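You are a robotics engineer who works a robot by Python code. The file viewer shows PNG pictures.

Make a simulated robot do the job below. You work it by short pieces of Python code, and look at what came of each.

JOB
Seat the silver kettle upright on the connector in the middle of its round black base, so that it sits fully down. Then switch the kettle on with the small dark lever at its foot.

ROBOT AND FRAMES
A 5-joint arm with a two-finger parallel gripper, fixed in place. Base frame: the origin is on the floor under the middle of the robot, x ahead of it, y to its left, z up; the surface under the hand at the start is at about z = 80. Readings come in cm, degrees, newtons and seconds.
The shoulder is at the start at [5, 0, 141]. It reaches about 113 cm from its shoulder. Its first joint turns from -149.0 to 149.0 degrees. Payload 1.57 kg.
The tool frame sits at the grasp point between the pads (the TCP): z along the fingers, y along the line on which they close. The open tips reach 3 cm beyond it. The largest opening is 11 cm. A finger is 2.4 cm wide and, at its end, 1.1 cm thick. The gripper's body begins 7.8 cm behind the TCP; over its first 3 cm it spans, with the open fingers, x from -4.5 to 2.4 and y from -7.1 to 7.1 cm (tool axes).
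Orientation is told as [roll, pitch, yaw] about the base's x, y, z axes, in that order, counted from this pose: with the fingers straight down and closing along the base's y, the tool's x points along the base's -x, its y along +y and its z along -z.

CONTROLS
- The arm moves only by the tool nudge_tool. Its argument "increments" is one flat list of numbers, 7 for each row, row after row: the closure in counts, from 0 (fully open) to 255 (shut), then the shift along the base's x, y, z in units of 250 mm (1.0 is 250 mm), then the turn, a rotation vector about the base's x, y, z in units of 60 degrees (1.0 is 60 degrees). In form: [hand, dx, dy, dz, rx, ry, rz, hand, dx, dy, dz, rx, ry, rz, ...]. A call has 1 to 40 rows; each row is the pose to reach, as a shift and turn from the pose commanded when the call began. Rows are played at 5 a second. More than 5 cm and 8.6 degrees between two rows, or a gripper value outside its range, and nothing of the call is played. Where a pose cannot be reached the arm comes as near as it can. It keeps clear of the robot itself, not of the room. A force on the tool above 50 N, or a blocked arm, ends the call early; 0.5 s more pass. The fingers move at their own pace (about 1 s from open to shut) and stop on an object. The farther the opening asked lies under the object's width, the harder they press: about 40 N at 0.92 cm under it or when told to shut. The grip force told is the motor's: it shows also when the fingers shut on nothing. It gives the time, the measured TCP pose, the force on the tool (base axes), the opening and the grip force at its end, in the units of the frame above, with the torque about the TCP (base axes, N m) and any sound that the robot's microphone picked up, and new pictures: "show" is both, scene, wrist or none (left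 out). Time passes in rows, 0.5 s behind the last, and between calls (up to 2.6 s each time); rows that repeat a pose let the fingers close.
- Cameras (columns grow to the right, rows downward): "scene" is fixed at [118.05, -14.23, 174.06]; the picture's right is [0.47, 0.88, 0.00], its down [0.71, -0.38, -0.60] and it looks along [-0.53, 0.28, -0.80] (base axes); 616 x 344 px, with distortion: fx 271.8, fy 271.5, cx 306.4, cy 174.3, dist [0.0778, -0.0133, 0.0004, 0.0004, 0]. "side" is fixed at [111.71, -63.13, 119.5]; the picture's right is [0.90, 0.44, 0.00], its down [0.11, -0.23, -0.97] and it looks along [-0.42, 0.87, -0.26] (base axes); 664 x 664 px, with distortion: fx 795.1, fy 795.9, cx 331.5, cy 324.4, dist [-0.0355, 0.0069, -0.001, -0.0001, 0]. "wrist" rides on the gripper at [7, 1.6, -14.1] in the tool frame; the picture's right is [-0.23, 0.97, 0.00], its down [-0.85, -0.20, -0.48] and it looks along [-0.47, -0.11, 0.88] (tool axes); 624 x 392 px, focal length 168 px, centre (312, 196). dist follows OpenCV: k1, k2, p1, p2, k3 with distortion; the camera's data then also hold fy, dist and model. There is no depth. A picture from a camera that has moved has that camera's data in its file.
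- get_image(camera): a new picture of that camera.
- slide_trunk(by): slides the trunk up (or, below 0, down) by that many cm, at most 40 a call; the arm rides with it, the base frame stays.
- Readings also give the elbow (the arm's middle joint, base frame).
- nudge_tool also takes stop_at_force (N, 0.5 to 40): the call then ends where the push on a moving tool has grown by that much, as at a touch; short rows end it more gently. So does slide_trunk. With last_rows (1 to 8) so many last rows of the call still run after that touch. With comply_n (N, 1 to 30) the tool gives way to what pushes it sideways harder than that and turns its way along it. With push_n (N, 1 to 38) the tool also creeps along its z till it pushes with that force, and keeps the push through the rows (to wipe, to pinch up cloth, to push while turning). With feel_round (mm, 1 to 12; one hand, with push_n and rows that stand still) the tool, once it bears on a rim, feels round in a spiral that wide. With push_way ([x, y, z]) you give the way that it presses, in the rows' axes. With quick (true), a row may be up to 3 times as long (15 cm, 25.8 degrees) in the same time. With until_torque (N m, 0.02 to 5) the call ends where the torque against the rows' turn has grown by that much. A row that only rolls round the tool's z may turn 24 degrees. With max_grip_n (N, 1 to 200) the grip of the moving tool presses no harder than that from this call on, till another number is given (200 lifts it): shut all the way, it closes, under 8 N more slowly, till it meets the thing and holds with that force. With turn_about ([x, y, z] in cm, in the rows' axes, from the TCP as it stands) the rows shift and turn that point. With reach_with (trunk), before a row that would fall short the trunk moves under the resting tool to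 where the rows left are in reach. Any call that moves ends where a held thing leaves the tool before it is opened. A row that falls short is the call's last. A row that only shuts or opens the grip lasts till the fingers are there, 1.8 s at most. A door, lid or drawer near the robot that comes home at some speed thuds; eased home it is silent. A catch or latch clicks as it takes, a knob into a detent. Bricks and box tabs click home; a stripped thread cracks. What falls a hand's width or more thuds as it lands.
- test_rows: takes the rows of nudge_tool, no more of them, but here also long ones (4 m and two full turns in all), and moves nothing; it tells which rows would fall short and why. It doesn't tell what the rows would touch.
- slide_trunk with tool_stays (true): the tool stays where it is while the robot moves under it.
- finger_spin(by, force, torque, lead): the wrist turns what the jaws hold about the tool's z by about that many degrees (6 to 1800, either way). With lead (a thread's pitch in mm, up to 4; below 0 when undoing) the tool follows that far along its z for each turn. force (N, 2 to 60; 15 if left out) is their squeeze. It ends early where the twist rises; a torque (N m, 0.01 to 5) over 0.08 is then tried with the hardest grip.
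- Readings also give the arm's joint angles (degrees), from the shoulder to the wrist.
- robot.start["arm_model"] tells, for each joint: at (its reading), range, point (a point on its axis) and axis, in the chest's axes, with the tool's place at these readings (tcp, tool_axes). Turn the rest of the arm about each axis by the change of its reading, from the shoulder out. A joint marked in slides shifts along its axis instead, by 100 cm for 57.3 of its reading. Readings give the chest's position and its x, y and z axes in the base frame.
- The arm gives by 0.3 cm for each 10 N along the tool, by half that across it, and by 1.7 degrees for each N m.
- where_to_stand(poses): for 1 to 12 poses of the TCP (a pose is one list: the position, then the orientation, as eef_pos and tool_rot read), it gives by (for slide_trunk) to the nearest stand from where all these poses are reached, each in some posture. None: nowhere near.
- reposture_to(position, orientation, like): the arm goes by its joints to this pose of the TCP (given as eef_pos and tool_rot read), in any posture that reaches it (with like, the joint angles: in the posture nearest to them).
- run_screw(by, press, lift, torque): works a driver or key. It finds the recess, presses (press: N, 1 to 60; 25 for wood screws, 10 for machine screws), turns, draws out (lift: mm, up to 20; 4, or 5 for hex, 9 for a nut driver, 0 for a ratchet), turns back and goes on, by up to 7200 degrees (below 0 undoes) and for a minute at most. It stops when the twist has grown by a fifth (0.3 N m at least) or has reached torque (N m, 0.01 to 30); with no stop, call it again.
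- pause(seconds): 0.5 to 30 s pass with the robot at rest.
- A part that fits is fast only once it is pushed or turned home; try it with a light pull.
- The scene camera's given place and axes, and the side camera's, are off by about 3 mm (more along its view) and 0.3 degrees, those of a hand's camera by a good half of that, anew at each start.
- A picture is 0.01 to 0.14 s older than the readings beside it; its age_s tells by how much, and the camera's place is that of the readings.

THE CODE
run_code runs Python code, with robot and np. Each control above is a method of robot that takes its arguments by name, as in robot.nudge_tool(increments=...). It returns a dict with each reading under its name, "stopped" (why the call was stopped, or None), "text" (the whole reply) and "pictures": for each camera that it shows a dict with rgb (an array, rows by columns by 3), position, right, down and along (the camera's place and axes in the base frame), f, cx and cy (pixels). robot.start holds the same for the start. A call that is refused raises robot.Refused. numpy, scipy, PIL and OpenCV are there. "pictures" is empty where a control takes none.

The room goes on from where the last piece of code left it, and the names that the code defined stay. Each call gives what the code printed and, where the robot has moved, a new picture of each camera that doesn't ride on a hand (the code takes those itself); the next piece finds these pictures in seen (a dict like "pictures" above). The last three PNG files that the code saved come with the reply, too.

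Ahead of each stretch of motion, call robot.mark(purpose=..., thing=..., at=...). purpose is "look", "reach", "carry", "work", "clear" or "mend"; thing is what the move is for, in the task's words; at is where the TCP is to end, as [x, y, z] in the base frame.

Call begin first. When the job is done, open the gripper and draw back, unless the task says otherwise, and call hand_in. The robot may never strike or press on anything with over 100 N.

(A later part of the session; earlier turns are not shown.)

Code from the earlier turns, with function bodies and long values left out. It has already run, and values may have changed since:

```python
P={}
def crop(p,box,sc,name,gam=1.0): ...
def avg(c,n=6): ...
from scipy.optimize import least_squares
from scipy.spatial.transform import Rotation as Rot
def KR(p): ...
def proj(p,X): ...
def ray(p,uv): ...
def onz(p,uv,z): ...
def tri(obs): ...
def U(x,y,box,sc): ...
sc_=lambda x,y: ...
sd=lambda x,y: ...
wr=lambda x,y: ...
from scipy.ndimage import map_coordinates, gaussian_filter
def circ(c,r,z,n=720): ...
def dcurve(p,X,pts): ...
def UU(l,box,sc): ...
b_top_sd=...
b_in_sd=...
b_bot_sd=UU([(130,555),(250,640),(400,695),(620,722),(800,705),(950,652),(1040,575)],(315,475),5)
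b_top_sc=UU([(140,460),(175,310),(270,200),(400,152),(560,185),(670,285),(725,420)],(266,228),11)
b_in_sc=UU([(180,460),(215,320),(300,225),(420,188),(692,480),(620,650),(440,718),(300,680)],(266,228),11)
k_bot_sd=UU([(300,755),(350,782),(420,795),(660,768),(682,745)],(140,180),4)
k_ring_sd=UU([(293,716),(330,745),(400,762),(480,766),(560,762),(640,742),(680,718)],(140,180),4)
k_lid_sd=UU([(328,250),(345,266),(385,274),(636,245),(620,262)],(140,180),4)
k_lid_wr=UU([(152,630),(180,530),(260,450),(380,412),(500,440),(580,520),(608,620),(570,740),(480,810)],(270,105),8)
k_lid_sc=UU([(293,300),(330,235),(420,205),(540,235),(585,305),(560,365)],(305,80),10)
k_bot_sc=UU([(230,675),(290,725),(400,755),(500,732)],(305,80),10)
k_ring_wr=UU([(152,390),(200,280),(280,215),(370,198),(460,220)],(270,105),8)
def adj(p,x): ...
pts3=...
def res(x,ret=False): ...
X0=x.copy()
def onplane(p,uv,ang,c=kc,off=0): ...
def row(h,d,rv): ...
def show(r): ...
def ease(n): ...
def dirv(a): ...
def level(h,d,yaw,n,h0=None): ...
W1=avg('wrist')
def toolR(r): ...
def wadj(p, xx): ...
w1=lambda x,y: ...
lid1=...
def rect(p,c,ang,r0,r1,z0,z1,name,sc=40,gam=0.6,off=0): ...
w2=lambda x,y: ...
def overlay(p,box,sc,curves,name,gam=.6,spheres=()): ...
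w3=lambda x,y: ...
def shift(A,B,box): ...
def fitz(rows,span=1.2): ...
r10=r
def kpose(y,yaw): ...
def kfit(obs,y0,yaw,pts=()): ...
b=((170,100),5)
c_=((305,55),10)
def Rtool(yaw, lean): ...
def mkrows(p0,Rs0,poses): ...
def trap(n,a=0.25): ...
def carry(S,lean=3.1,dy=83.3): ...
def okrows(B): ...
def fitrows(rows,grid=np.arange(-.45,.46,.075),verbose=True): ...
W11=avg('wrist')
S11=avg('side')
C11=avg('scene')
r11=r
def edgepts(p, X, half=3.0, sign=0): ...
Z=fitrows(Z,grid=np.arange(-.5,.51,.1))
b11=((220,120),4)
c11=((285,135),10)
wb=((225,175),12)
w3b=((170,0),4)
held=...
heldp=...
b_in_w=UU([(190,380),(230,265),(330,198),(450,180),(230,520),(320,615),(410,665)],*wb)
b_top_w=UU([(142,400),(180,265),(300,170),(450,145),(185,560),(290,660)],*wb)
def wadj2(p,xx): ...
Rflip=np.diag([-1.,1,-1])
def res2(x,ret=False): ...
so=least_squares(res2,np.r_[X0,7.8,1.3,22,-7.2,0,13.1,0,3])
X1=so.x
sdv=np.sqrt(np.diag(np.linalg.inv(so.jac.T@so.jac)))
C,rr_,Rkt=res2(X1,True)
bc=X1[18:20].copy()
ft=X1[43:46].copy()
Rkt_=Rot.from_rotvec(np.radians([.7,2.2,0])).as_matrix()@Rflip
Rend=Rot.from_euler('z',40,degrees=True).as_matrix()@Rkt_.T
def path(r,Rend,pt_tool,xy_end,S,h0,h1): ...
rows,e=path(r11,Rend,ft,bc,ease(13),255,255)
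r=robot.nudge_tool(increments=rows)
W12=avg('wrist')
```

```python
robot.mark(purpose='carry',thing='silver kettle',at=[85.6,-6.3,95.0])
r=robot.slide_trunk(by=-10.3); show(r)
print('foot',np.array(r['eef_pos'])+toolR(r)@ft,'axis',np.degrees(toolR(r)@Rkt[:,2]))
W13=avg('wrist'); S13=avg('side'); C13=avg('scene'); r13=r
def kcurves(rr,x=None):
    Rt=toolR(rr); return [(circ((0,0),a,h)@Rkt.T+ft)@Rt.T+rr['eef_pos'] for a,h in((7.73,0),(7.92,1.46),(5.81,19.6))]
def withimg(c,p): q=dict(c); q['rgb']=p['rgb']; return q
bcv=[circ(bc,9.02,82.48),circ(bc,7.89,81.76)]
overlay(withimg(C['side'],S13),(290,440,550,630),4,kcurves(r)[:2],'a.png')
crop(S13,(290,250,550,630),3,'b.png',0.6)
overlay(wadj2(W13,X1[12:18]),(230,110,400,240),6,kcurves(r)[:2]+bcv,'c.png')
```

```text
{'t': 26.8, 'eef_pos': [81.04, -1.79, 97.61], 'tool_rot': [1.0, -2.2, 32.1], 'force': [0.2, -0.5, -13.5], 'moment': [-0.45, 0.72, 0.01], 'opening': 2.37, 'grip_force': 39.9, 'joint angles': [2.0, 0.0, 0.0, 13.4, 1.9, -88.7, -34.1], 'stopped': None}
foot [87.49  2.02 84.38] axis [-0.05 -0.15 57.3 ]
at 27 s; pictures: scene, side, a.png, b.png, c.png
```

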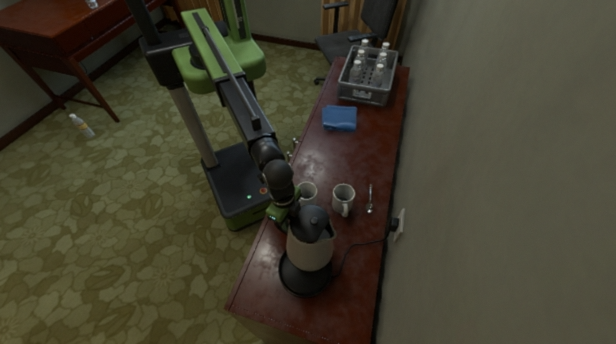

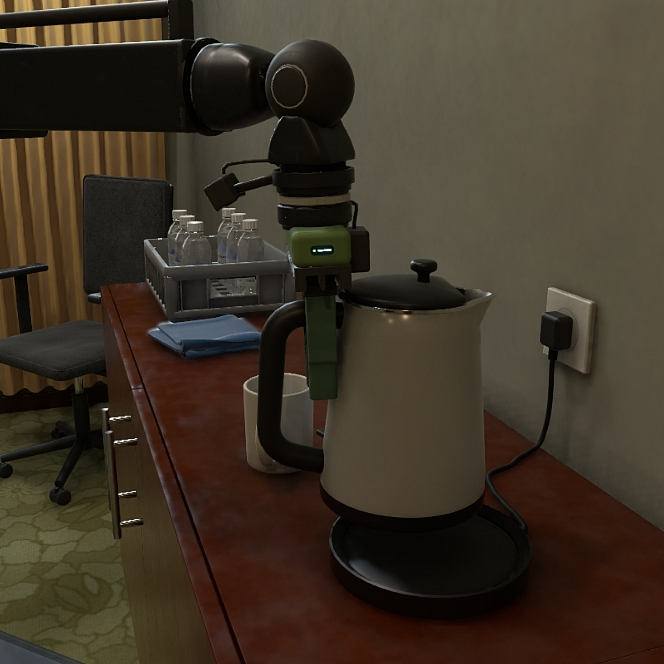

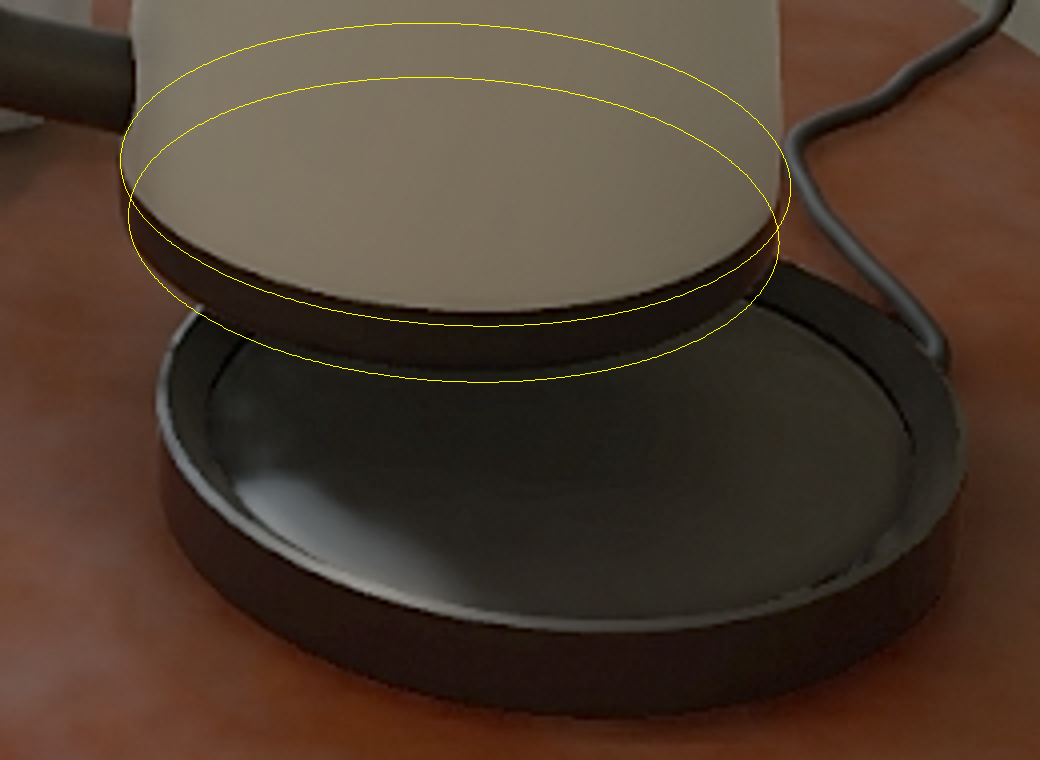

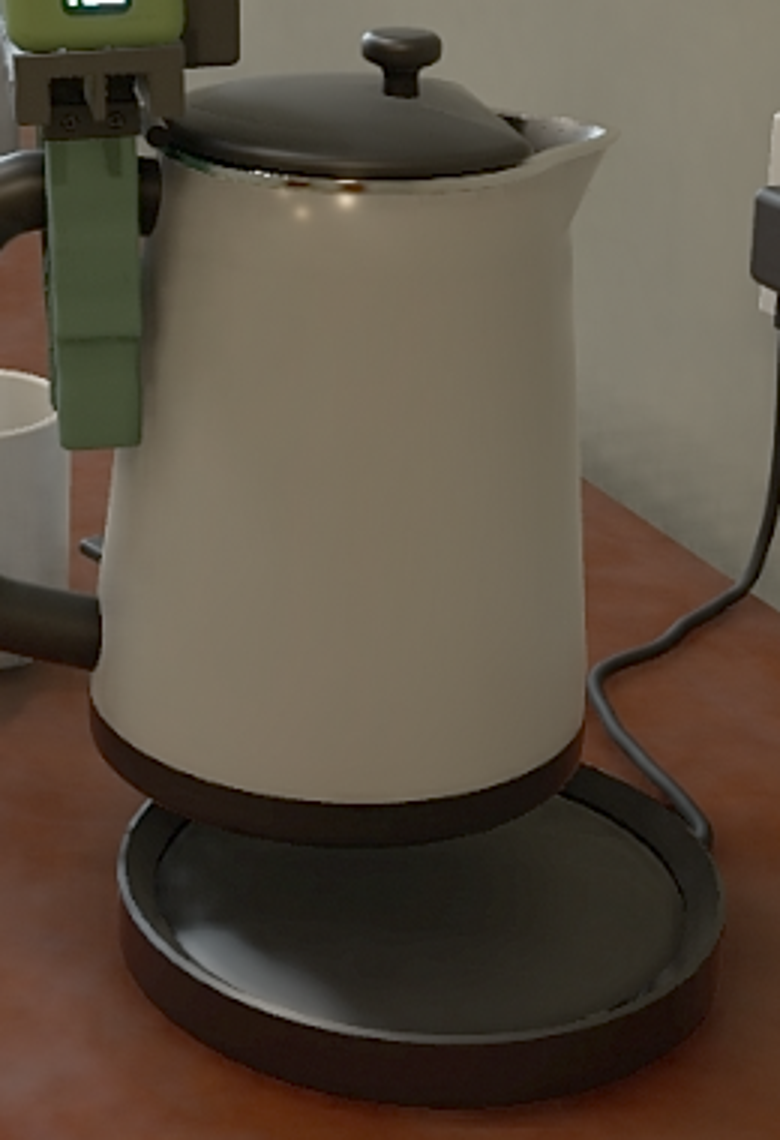

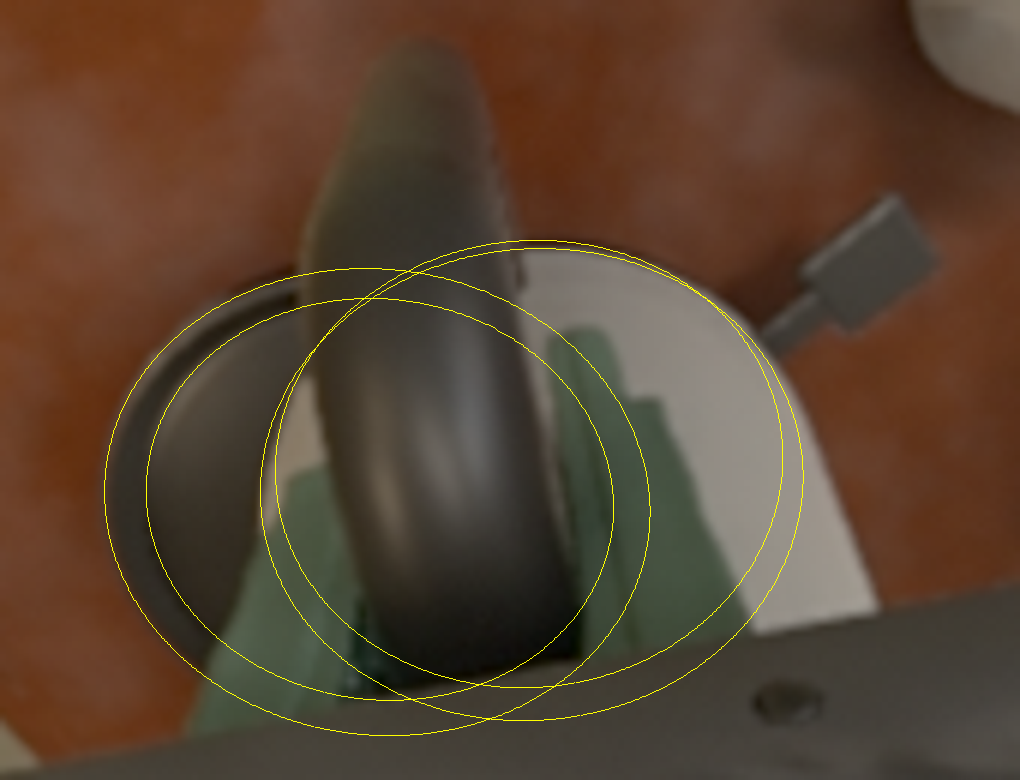

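```python
a13=((290,440),4); b13=((290,250),3); c13=((230,110),6)
held+= [(r13,'side','foot',UU([(135,250),(200,305),(300,350),(400,367),(480,371),(600,361),(700,328),(765,275)],*a13)),
        (r13,'side','ring',UU([(128,190),(200,250),(300,289),(400,308),(480,312),(600,302),(700,268),(770,215)],*a13))]
heldp+=[(r13,'side',U(402,36,*b13))]
b_in_w13=UU([(147,490),(165,415),(220,345),(290,308),(160,570),(200,628)],*c13)
b_top_w13=UU([(104,490),(125,400),(190,320),(280,280),(120,580),(180,668)],*c13)
def res3(x):
    Wc=wadj2(W13,x[12:18]); bx,by,zt,bR,bzt,bri,bzi=x[18:25]
    return np.r_[res2(x),dcurve(Wc,circ((bx,by),bR,bzt),b_top_w13)/.5,dcurve(Wc,circ((bx,by),bri,bzi),b_in_w13)/.5]
so=least_squares(res3,X1); X2=so.x
print(X2[:18].reshape(3,6))
for n,v in zip('bx,by,zt,bR,bzt,bri,bzi,kx,ky,kR,kzr,lR,lz'.split(','),X2[18:31]): print(n,round(v,2),end=' | ')
print(); print(X2[34:])
C,rr_,Rkt=res2(X2,True); print('rms',np.sqrt(np.mean(np.concatenate(rr_)**2)),'axis in tool',np.degrees(Rkt[:,2]))
print([round(float(np.sqrt(np.mean(q**2))),2) for q in rr_])
bc=X2[18:20].copy(); ft=X2[43:46].copy()
print('foot',np.array(r13['eef_pos'])+toolR(r13)@ft,'axis',np.degrees(toolR(r13)@Rkt[:,2]))
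def kcurves(rr):
    Rt=toolR(rr); return [(circ((0,0),a,h)@Rkt.T+ft)@Rt.T+rr['eef_pos'] for a,h in((X2[40],0),(X2[27],X2[28]-X2[20]),(X2[29],X2[30]-X2[20]))]
bcv=[circ(bc,X2[21],X2[22]),circ(bc,X2[23],X2[24])]
overlay(withimg(C['scene'],C13),(265,195,350,305),9,kcurves(r13)+bcv,'a.png')
overlay(withimg(C['side'],S13),(290,250,550,630),3,kcurves(r13)+bcv,'b.png')
```

```text
[[-0.33 -0.05  0.46 -0.71 -0.43 -0.04]
 [-0.08 -0.95  0.36 -0.18 -0.38 -0.18]
 [-0.24  0.08 -0.38  0.11 -0.21  0.25]]
bx 91.8 | by -1.81 | zt 79.84 | bR 9.13 | bzt 81.86 | bri 7.98 | bzi 81.13 | kx 49.02 | ky 41.12 | kR 7.98 | kzr 81.33 | lR 5.84 | lz 99.6 | 
[51.62 51.98 82.05 54.99 35.46 99.23  7.85  1.33 22.54 -7.03 -0.4  13.95  0.86  2.3 ]
rms 0.511470130059449 axis in tool [ -2.3    0.86 -57.24]
[0.5, 0.48, 0.49, 0.71, 0.46, 0.3, 0.65, 0.57, 0.4, 0.75, 0.53, 0.57, 0.3, 0.61, 0.68, 0.16, 0.2, 0.6, 0.15, 0.1, 1.07, 0.63, 0.66, 0.26, 0.71, 0.26, 0.34, 0.67, 0.4, 0.16, 0.26, 0.64, 0.41, 0.59, 0.06, 0.51, 0.22, 0.32, 0.27]
foot [87.53  2.09 83.93] axis [ 0.16 -0.06 57.3 ]
at 27 s; pictures: a.png, b.png
```

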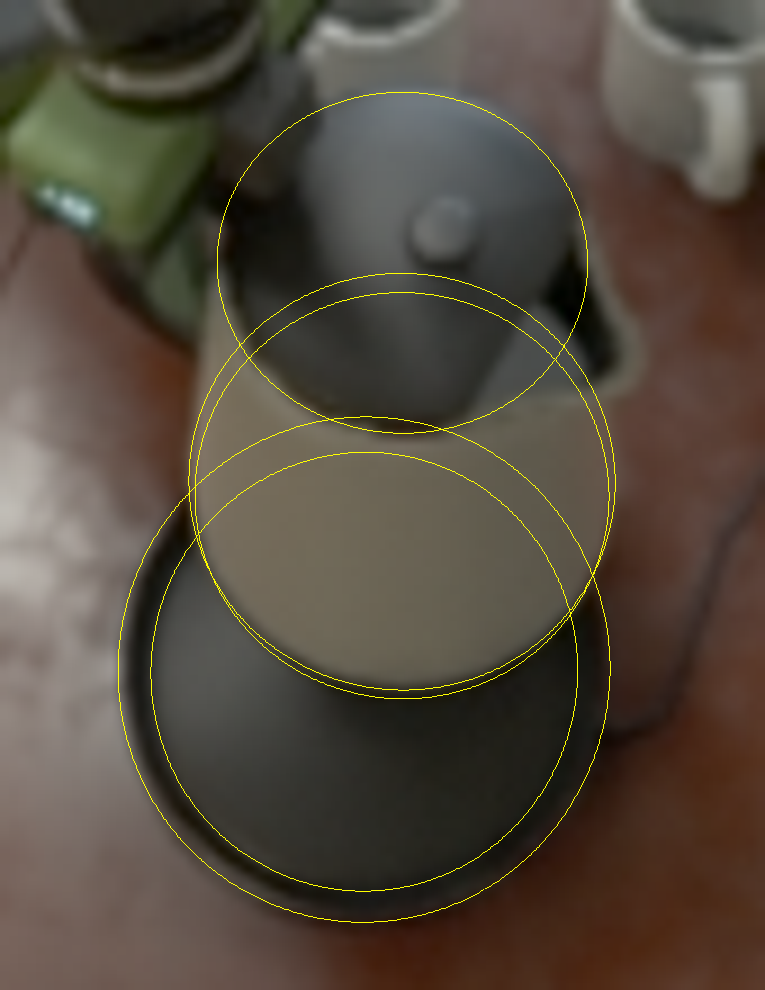

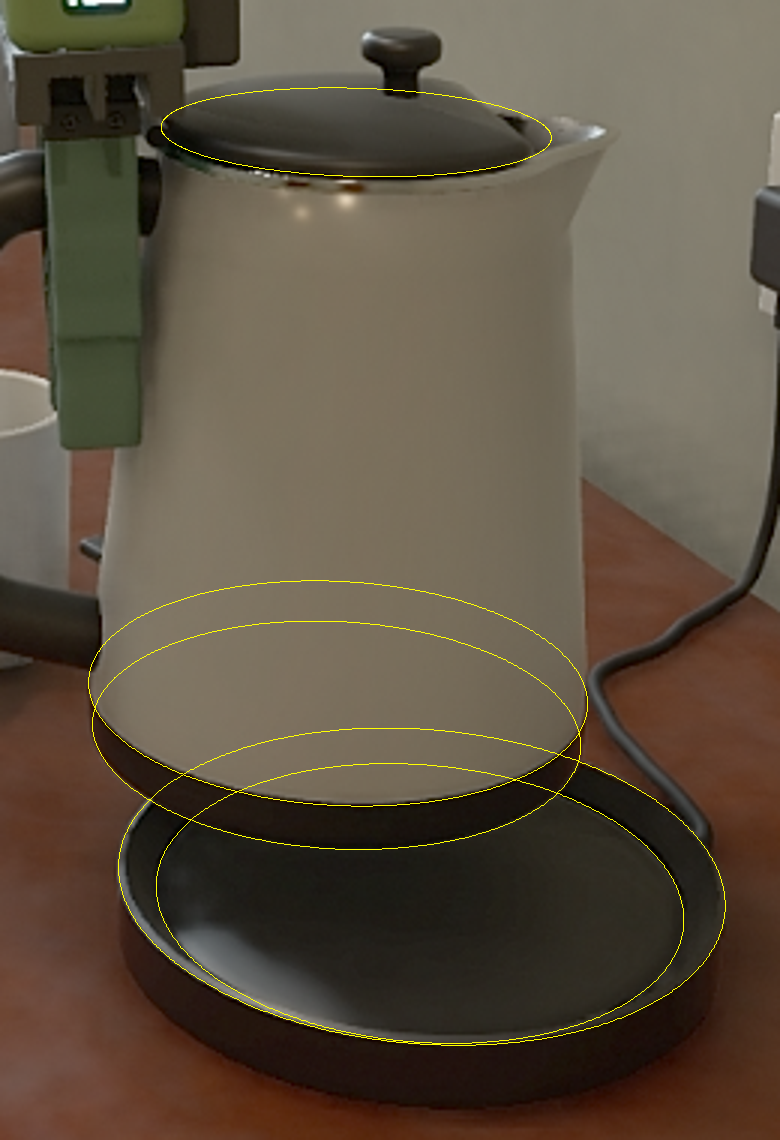

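```python
def zoff(span=1.0):
    ok=[]
    for dz in np.arange(-span,span+.01,.05):
        if robot.test_rows(increments=[255,.02,0,float(dz/25),0,0,0])['text'].startswith('every'): ok.append(dz)
    print('band',min(ok),max(ok)); return float(np.mean(ok))+.03
def addz(rows,dz):
    A=np.array(rows,float).reshape(-1,7); A[:,3]+=dz/25; return A.ravel().tolist()
Rend=Rot.from_euler('z',9,degrees=True).as_matrix()@toolR(r13)
rows,e=path(r13,Rend,ft,bc,ease(6),255,255)
rows=addz(rows,zoff())
print(e,robot.test_rows(increments=rows)['text'])
robot.mark(purpose='carry',thing='silver kettle',at=[float(e[0]),float(e[1]),94.8])
r=robot.nudge_tool(increments=rows); show(r)
print('foot',np.array(r['eef_pos'])+toolR(r)@ft,'axis',np.degrees(toolR(r)@Rkt[:,2]))
W14=avg('wrist'); S14=avg('side'); C14=avg('scene'); r14=r
overlay(withimg(C['scene'],C14),(265,205,350,305),9,kcurves(r)[:1]+bcv[:1],'a.png')
overlay(withimg(C['side'],S14),(270,420,550,630),4,kcurves(r)[:2],'b.png')
overlay(wadj2(W14,X2[12:18]),(230,110,400,240),6,bcv[:1],'c.png')
```

```text
band -0.24999999999999933 0.20000000000000107
[85.99 -6.66] every row is in reach
{'t': 28.8, 'eef_pos': [86.07, -6.63, 97.57], 'tool_rot': [1.0, -2.3, 41.0], 'force': [-0.5, -0.7, -13.1], 'moment': [-0.53, 0.66, 0.02], 'opening': 2.37, 'grip_force': 40.2, 'joint angles': [5.4, 0.0, 0.0, 16.5, 2.4, -89.1, -46.4], 'stopped': None}
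   joints allow a turn about the tool's z of: [210.0, -120.0]
foot [91.9  -1.77 83.91] axis [ 0.09 -0.1  57.3 ]
at 29 s; pictures: scene, side, a.png, b.png, c.png
```

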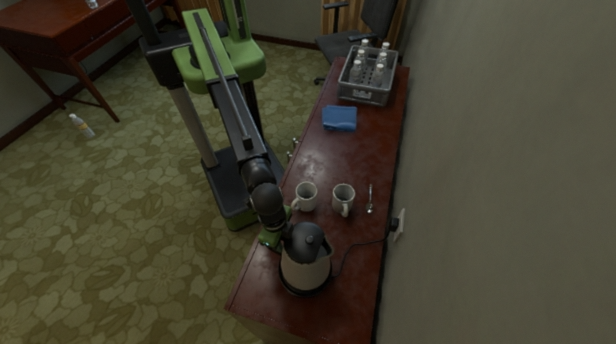

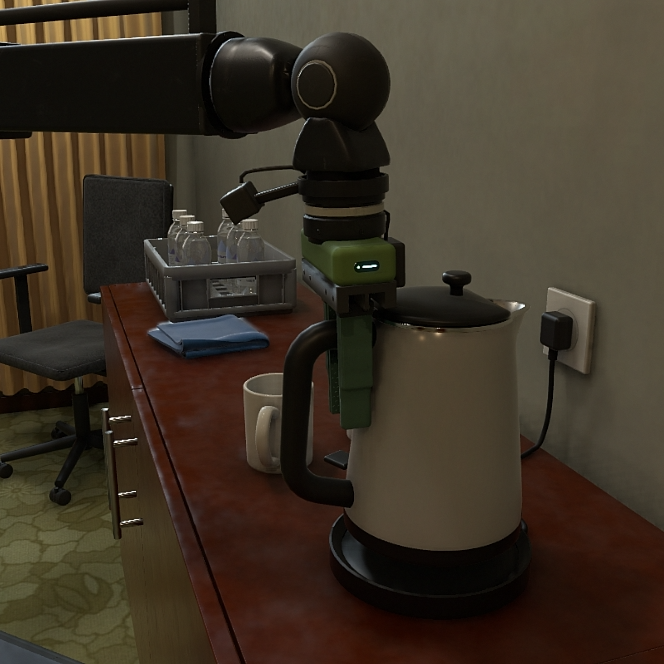

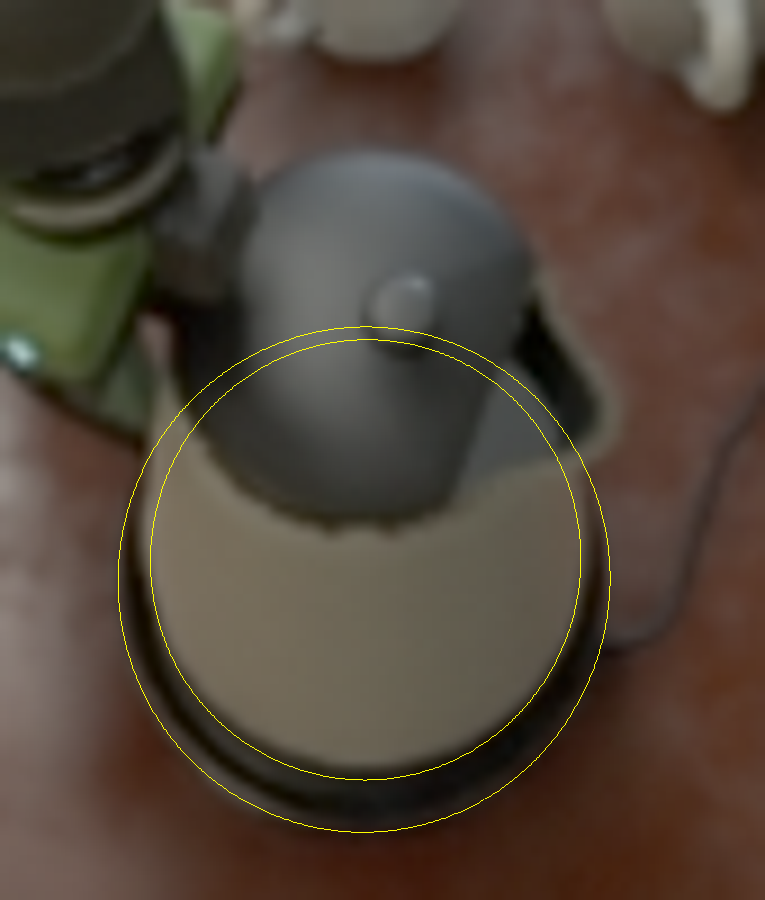

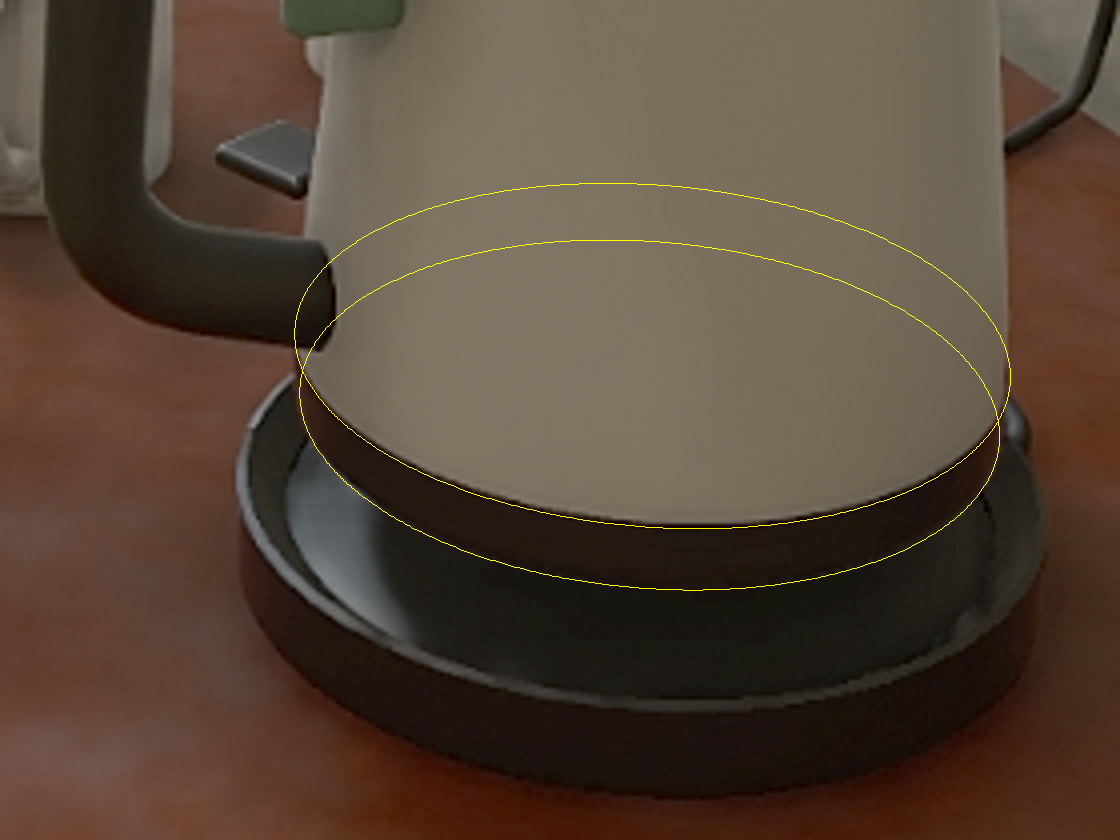

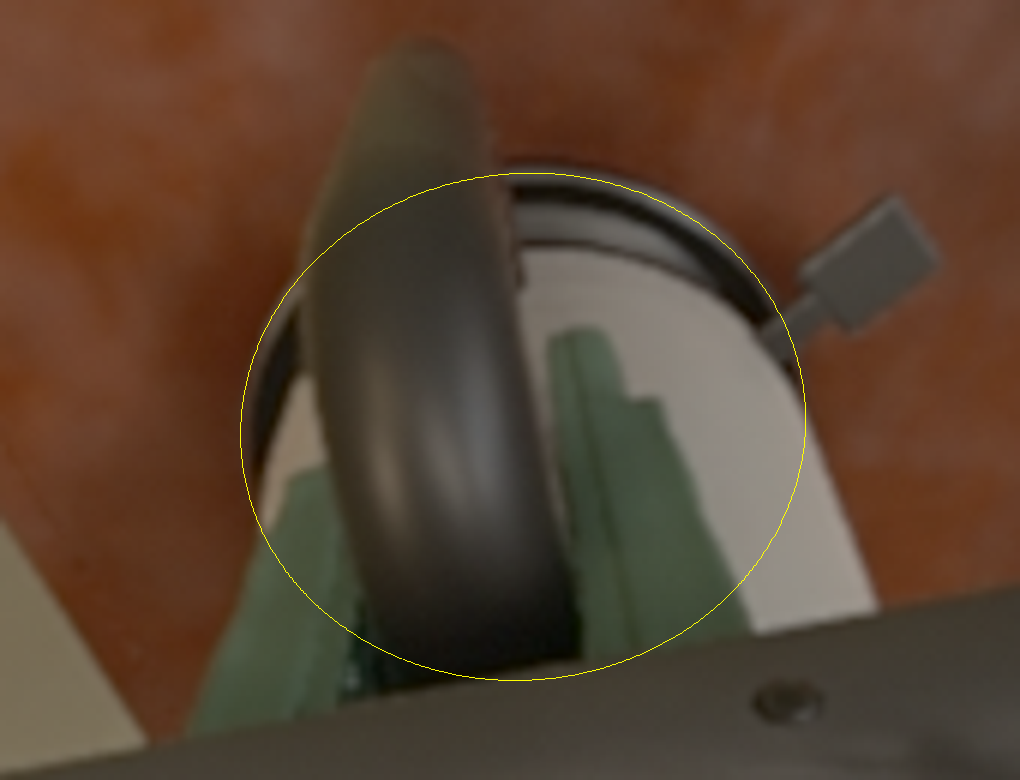

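```python
robot.mark(purpose='carry',thing='silver kettle',at=[86.0,-6.6,94.7])
r=robot.slide_trunk(by=-3.3,stop_at_force=15); show(r)
print('foot',np.array(r['eef_pos'])+toolR(r)@ft,'axis',np.degrees(toolR(r)@Rkt[:,2]))
W15=avg('wrist'); S15=avg('side'); C15=avg('scene'); r15=r
seat=[circ(bc,X2[27],X2[24]+X2[28]-X2[20]),circ(bc,X2[29],X2[24]+X2[30]-X2[20])]
overlay(withimg(C['side'],S15),(270,290,550,630),3.5,seat,'b.png')
overlay(wadj2(W15,X2[12:18]),(230,110,400,240),6,[],'c.png')
print('base moved',shift(P['side'],S15,(335,590,520,625)))
```

```text
{'t': 31.1, 'eef_pos': [85.92, -6.67, 95.46], 'tool_rot': [0.6, -2.3, 40.9], 'force': [0.2, -0.1, -13.9], 'moment': [-0.59, 0.67, 0.03], 'opening': 2.37, 'grip_force': 39.9, 'joint angles': [5.3, 0.0, 0.0, 16.4, 2.1, -88.7, -46.3], 'stopped': 'the force on the tool changed by as much as was asked; the commanded pose is now the measured one'}
   stopped: the force on the tool changed by as much as was asked; the commanded pose is now the measured one
foot [91.82 -1.9  81.8 ] axis [-0.17  0.2  57.3 ]
base moved [0.53 0.63]
at 31 s; pictures: scene, side, b.png, c.png
```

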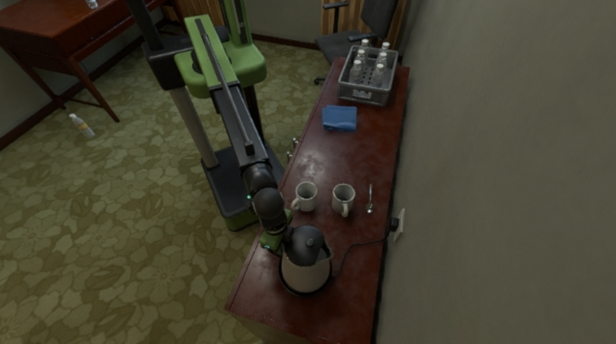

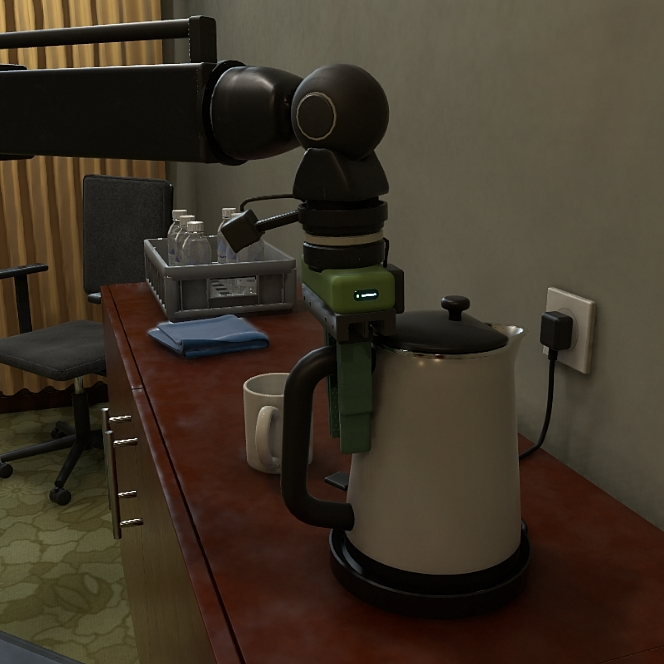

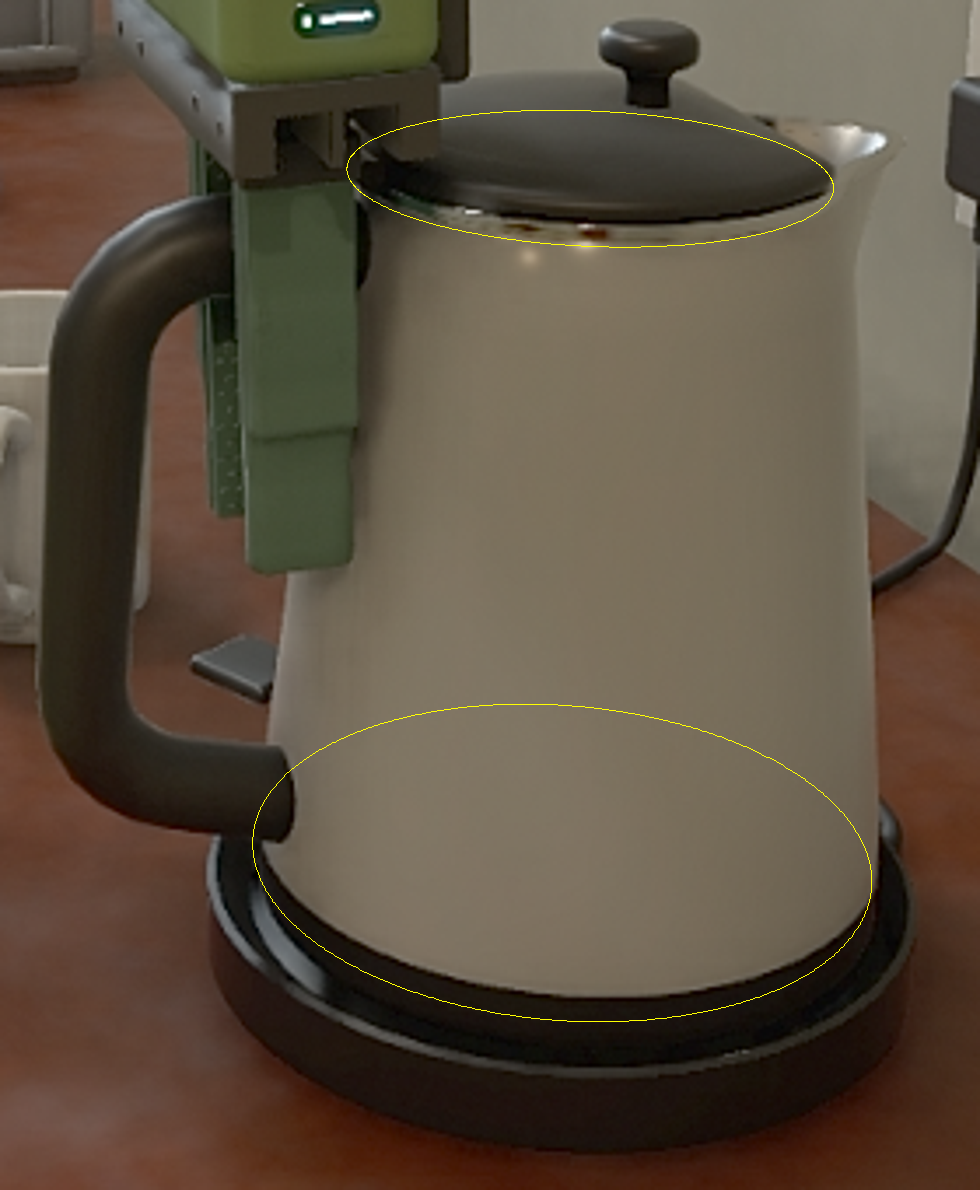

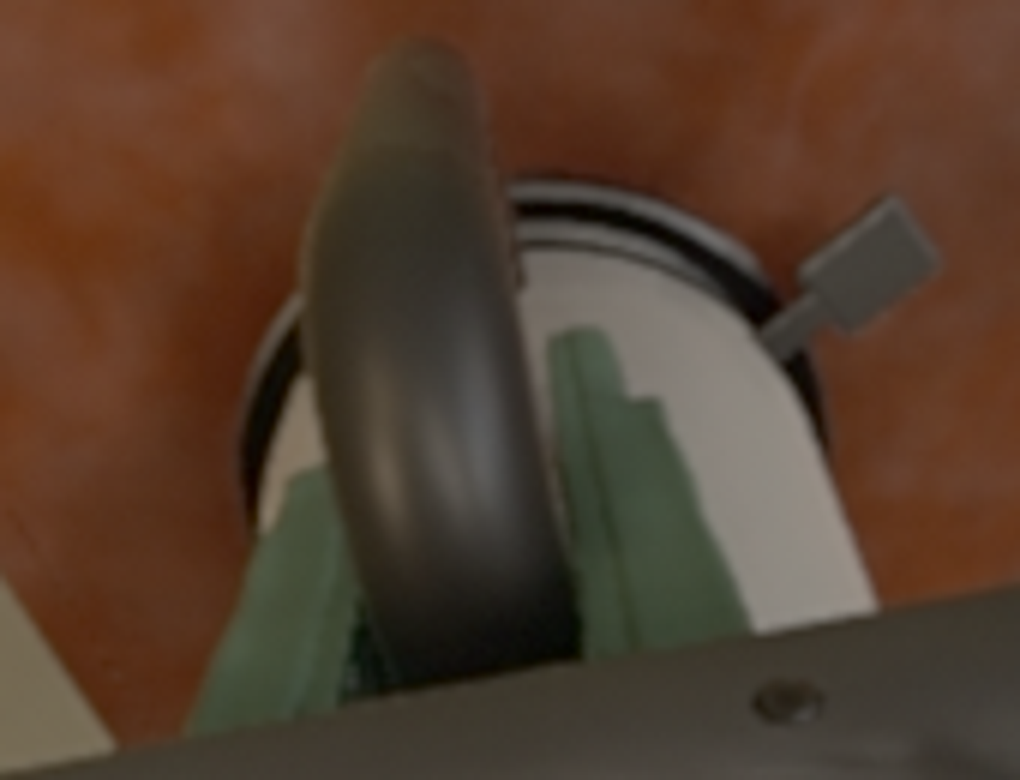

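```python
robot.mark(purpose='carry',thing='silver kettle',at=[85.9,-6.7,94.7])
r=robot.slide_trunk(by=-0.9); show(r)
print('foot',np.array(r['eef_pos'])+toolR(r)@ft,'axis',np.degrees(toolR(r)@Rkt[:,2]))
W16=avg('wrist'); S16=avg('side'); C16=avg('scene'); r16=r
overlay(withimg(C['side'],S16),(270,290,550,630),3.5,seat,'b.png')
overlay(wadj2(W16,X2[12:18]),(230,110,400,240),6,[],'c.png')
```

```text
{'t': 32.0, 'eef_pos': [85.72, -6.8, 95.19], 'tool_rot': [0.4, -4.2, 40.8], 'force': [2.9, -4.0, 45.6], 'moment': [-0.18, 0.16, -0.02], 'opening': 2.37, 'grip_force': 39.1, 'joint angles': [5.8, 0.0, 0.0, 16.2, 3.2, -87.7, -46.7], 'stopped': None}
foot [92.   -1.78 81.79] axis [-1.74 -0.89 57.26]
at 32 s; pictures: scene, side, b.png, c.png
```

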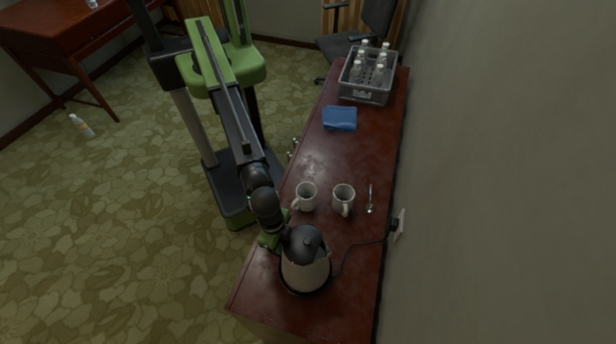

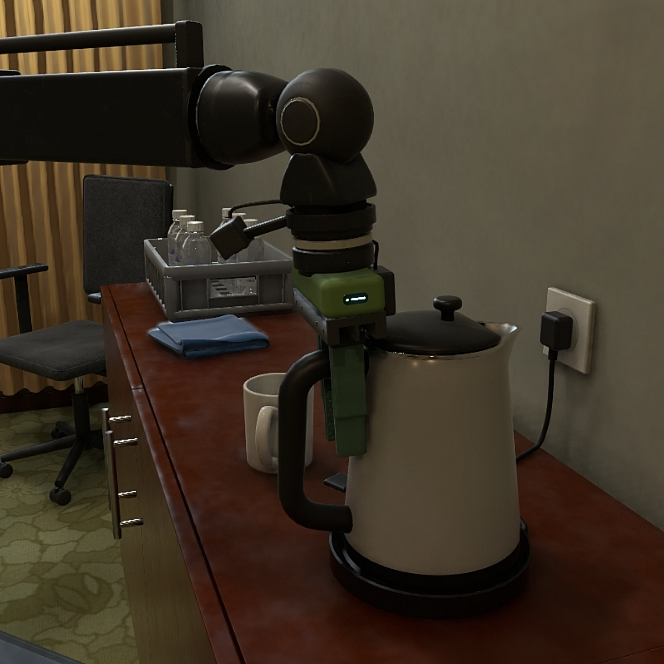

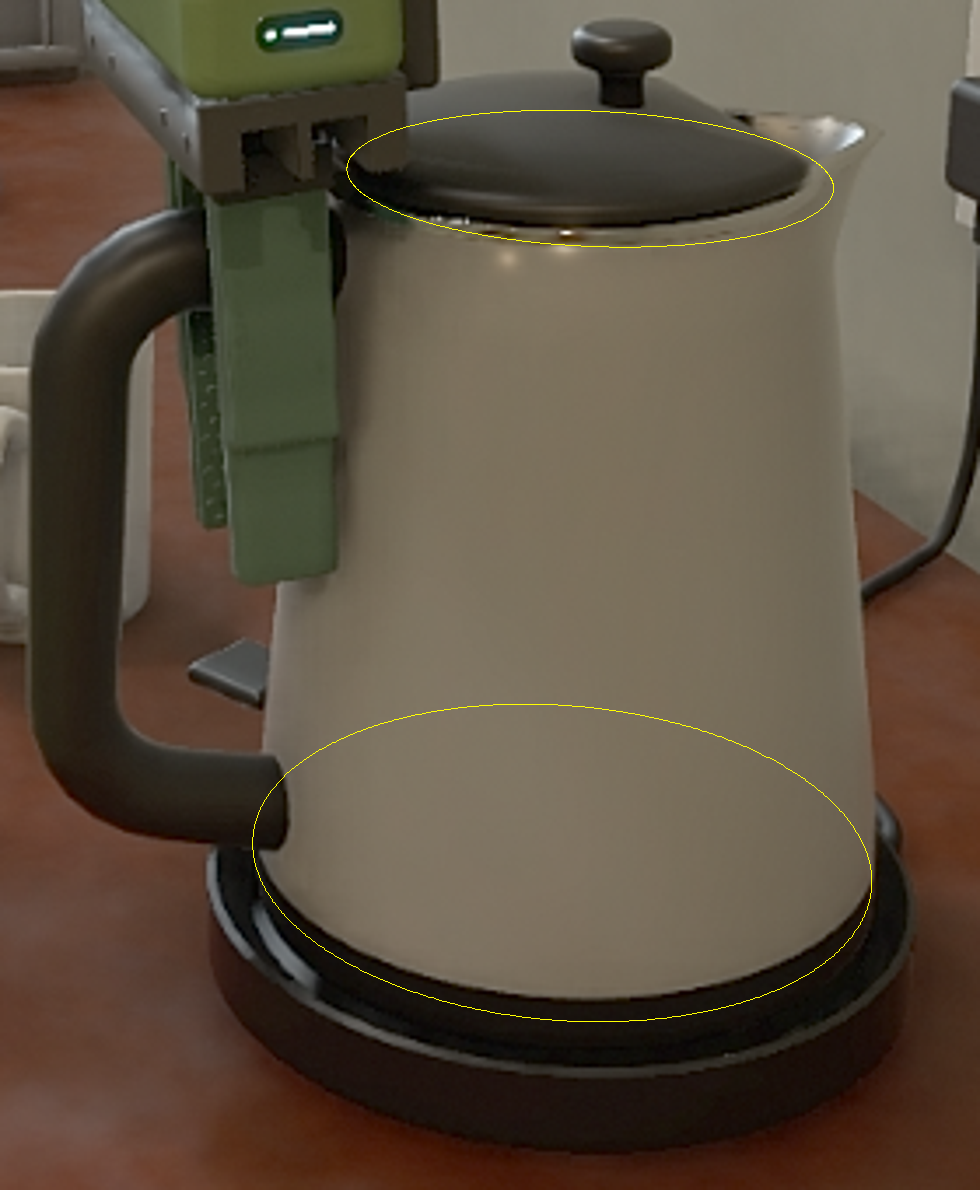

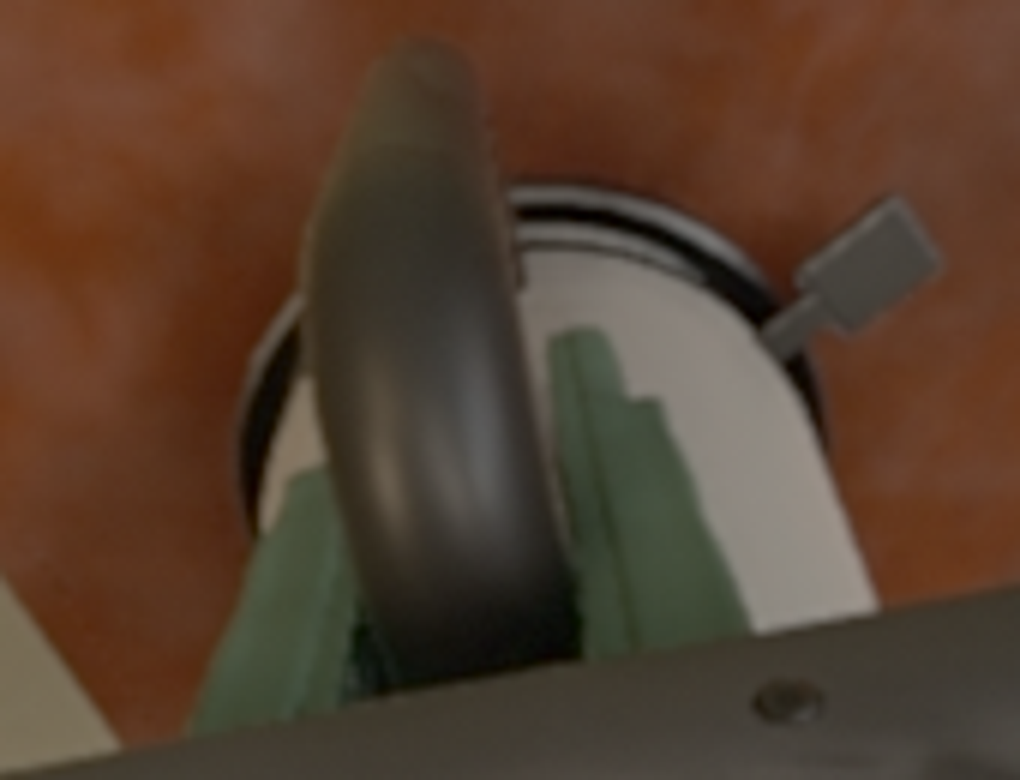

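```python
robot.mark(purpose='carry',thing='silver kettle',at=[85.9,-6.7,95.3])
r=robot.slide_trunk(by=0.6); show(r)
print('foot',np.array(r['eef_pos'])+toolR(r)@ft,'axis',np.degrees(toolR(r)@Rkt[:,2]))
W17=avg('wrist'); S17=avg('side'); C17=avg('scene'); r17=r
overlay(withimg(C['side'],S17),(270,290,550,630),3.5,seat,'b.png')
crop(S17,(315,500,545,630),6,'a.png',0.4)
overlay(wadj2(W17,X2[12:18]),(230,110,400,240),6,[],'c.png')
```

```text
{'t': 32.7, 'eef_pos': [85.95, -6.69, 95.27], 'tool_rot': [0.7, -2.9, 40.8], 'force': [0.3, 0.4, -3.4], 'moment': [-0.52, 0.6, -0.01], 'opening': 2.37, 'grip_force': 40.2, 'joint angles': [5.5, 0.0, 0.0, 16.4, 2.6, -88.6, -46.4], 'stopped': None}
foot [91.95 -1.82 81.69] axis [-0.56 -0.27 57.29]
at 33 s; pictures: scene, side, b.png, a.png, c.png
```

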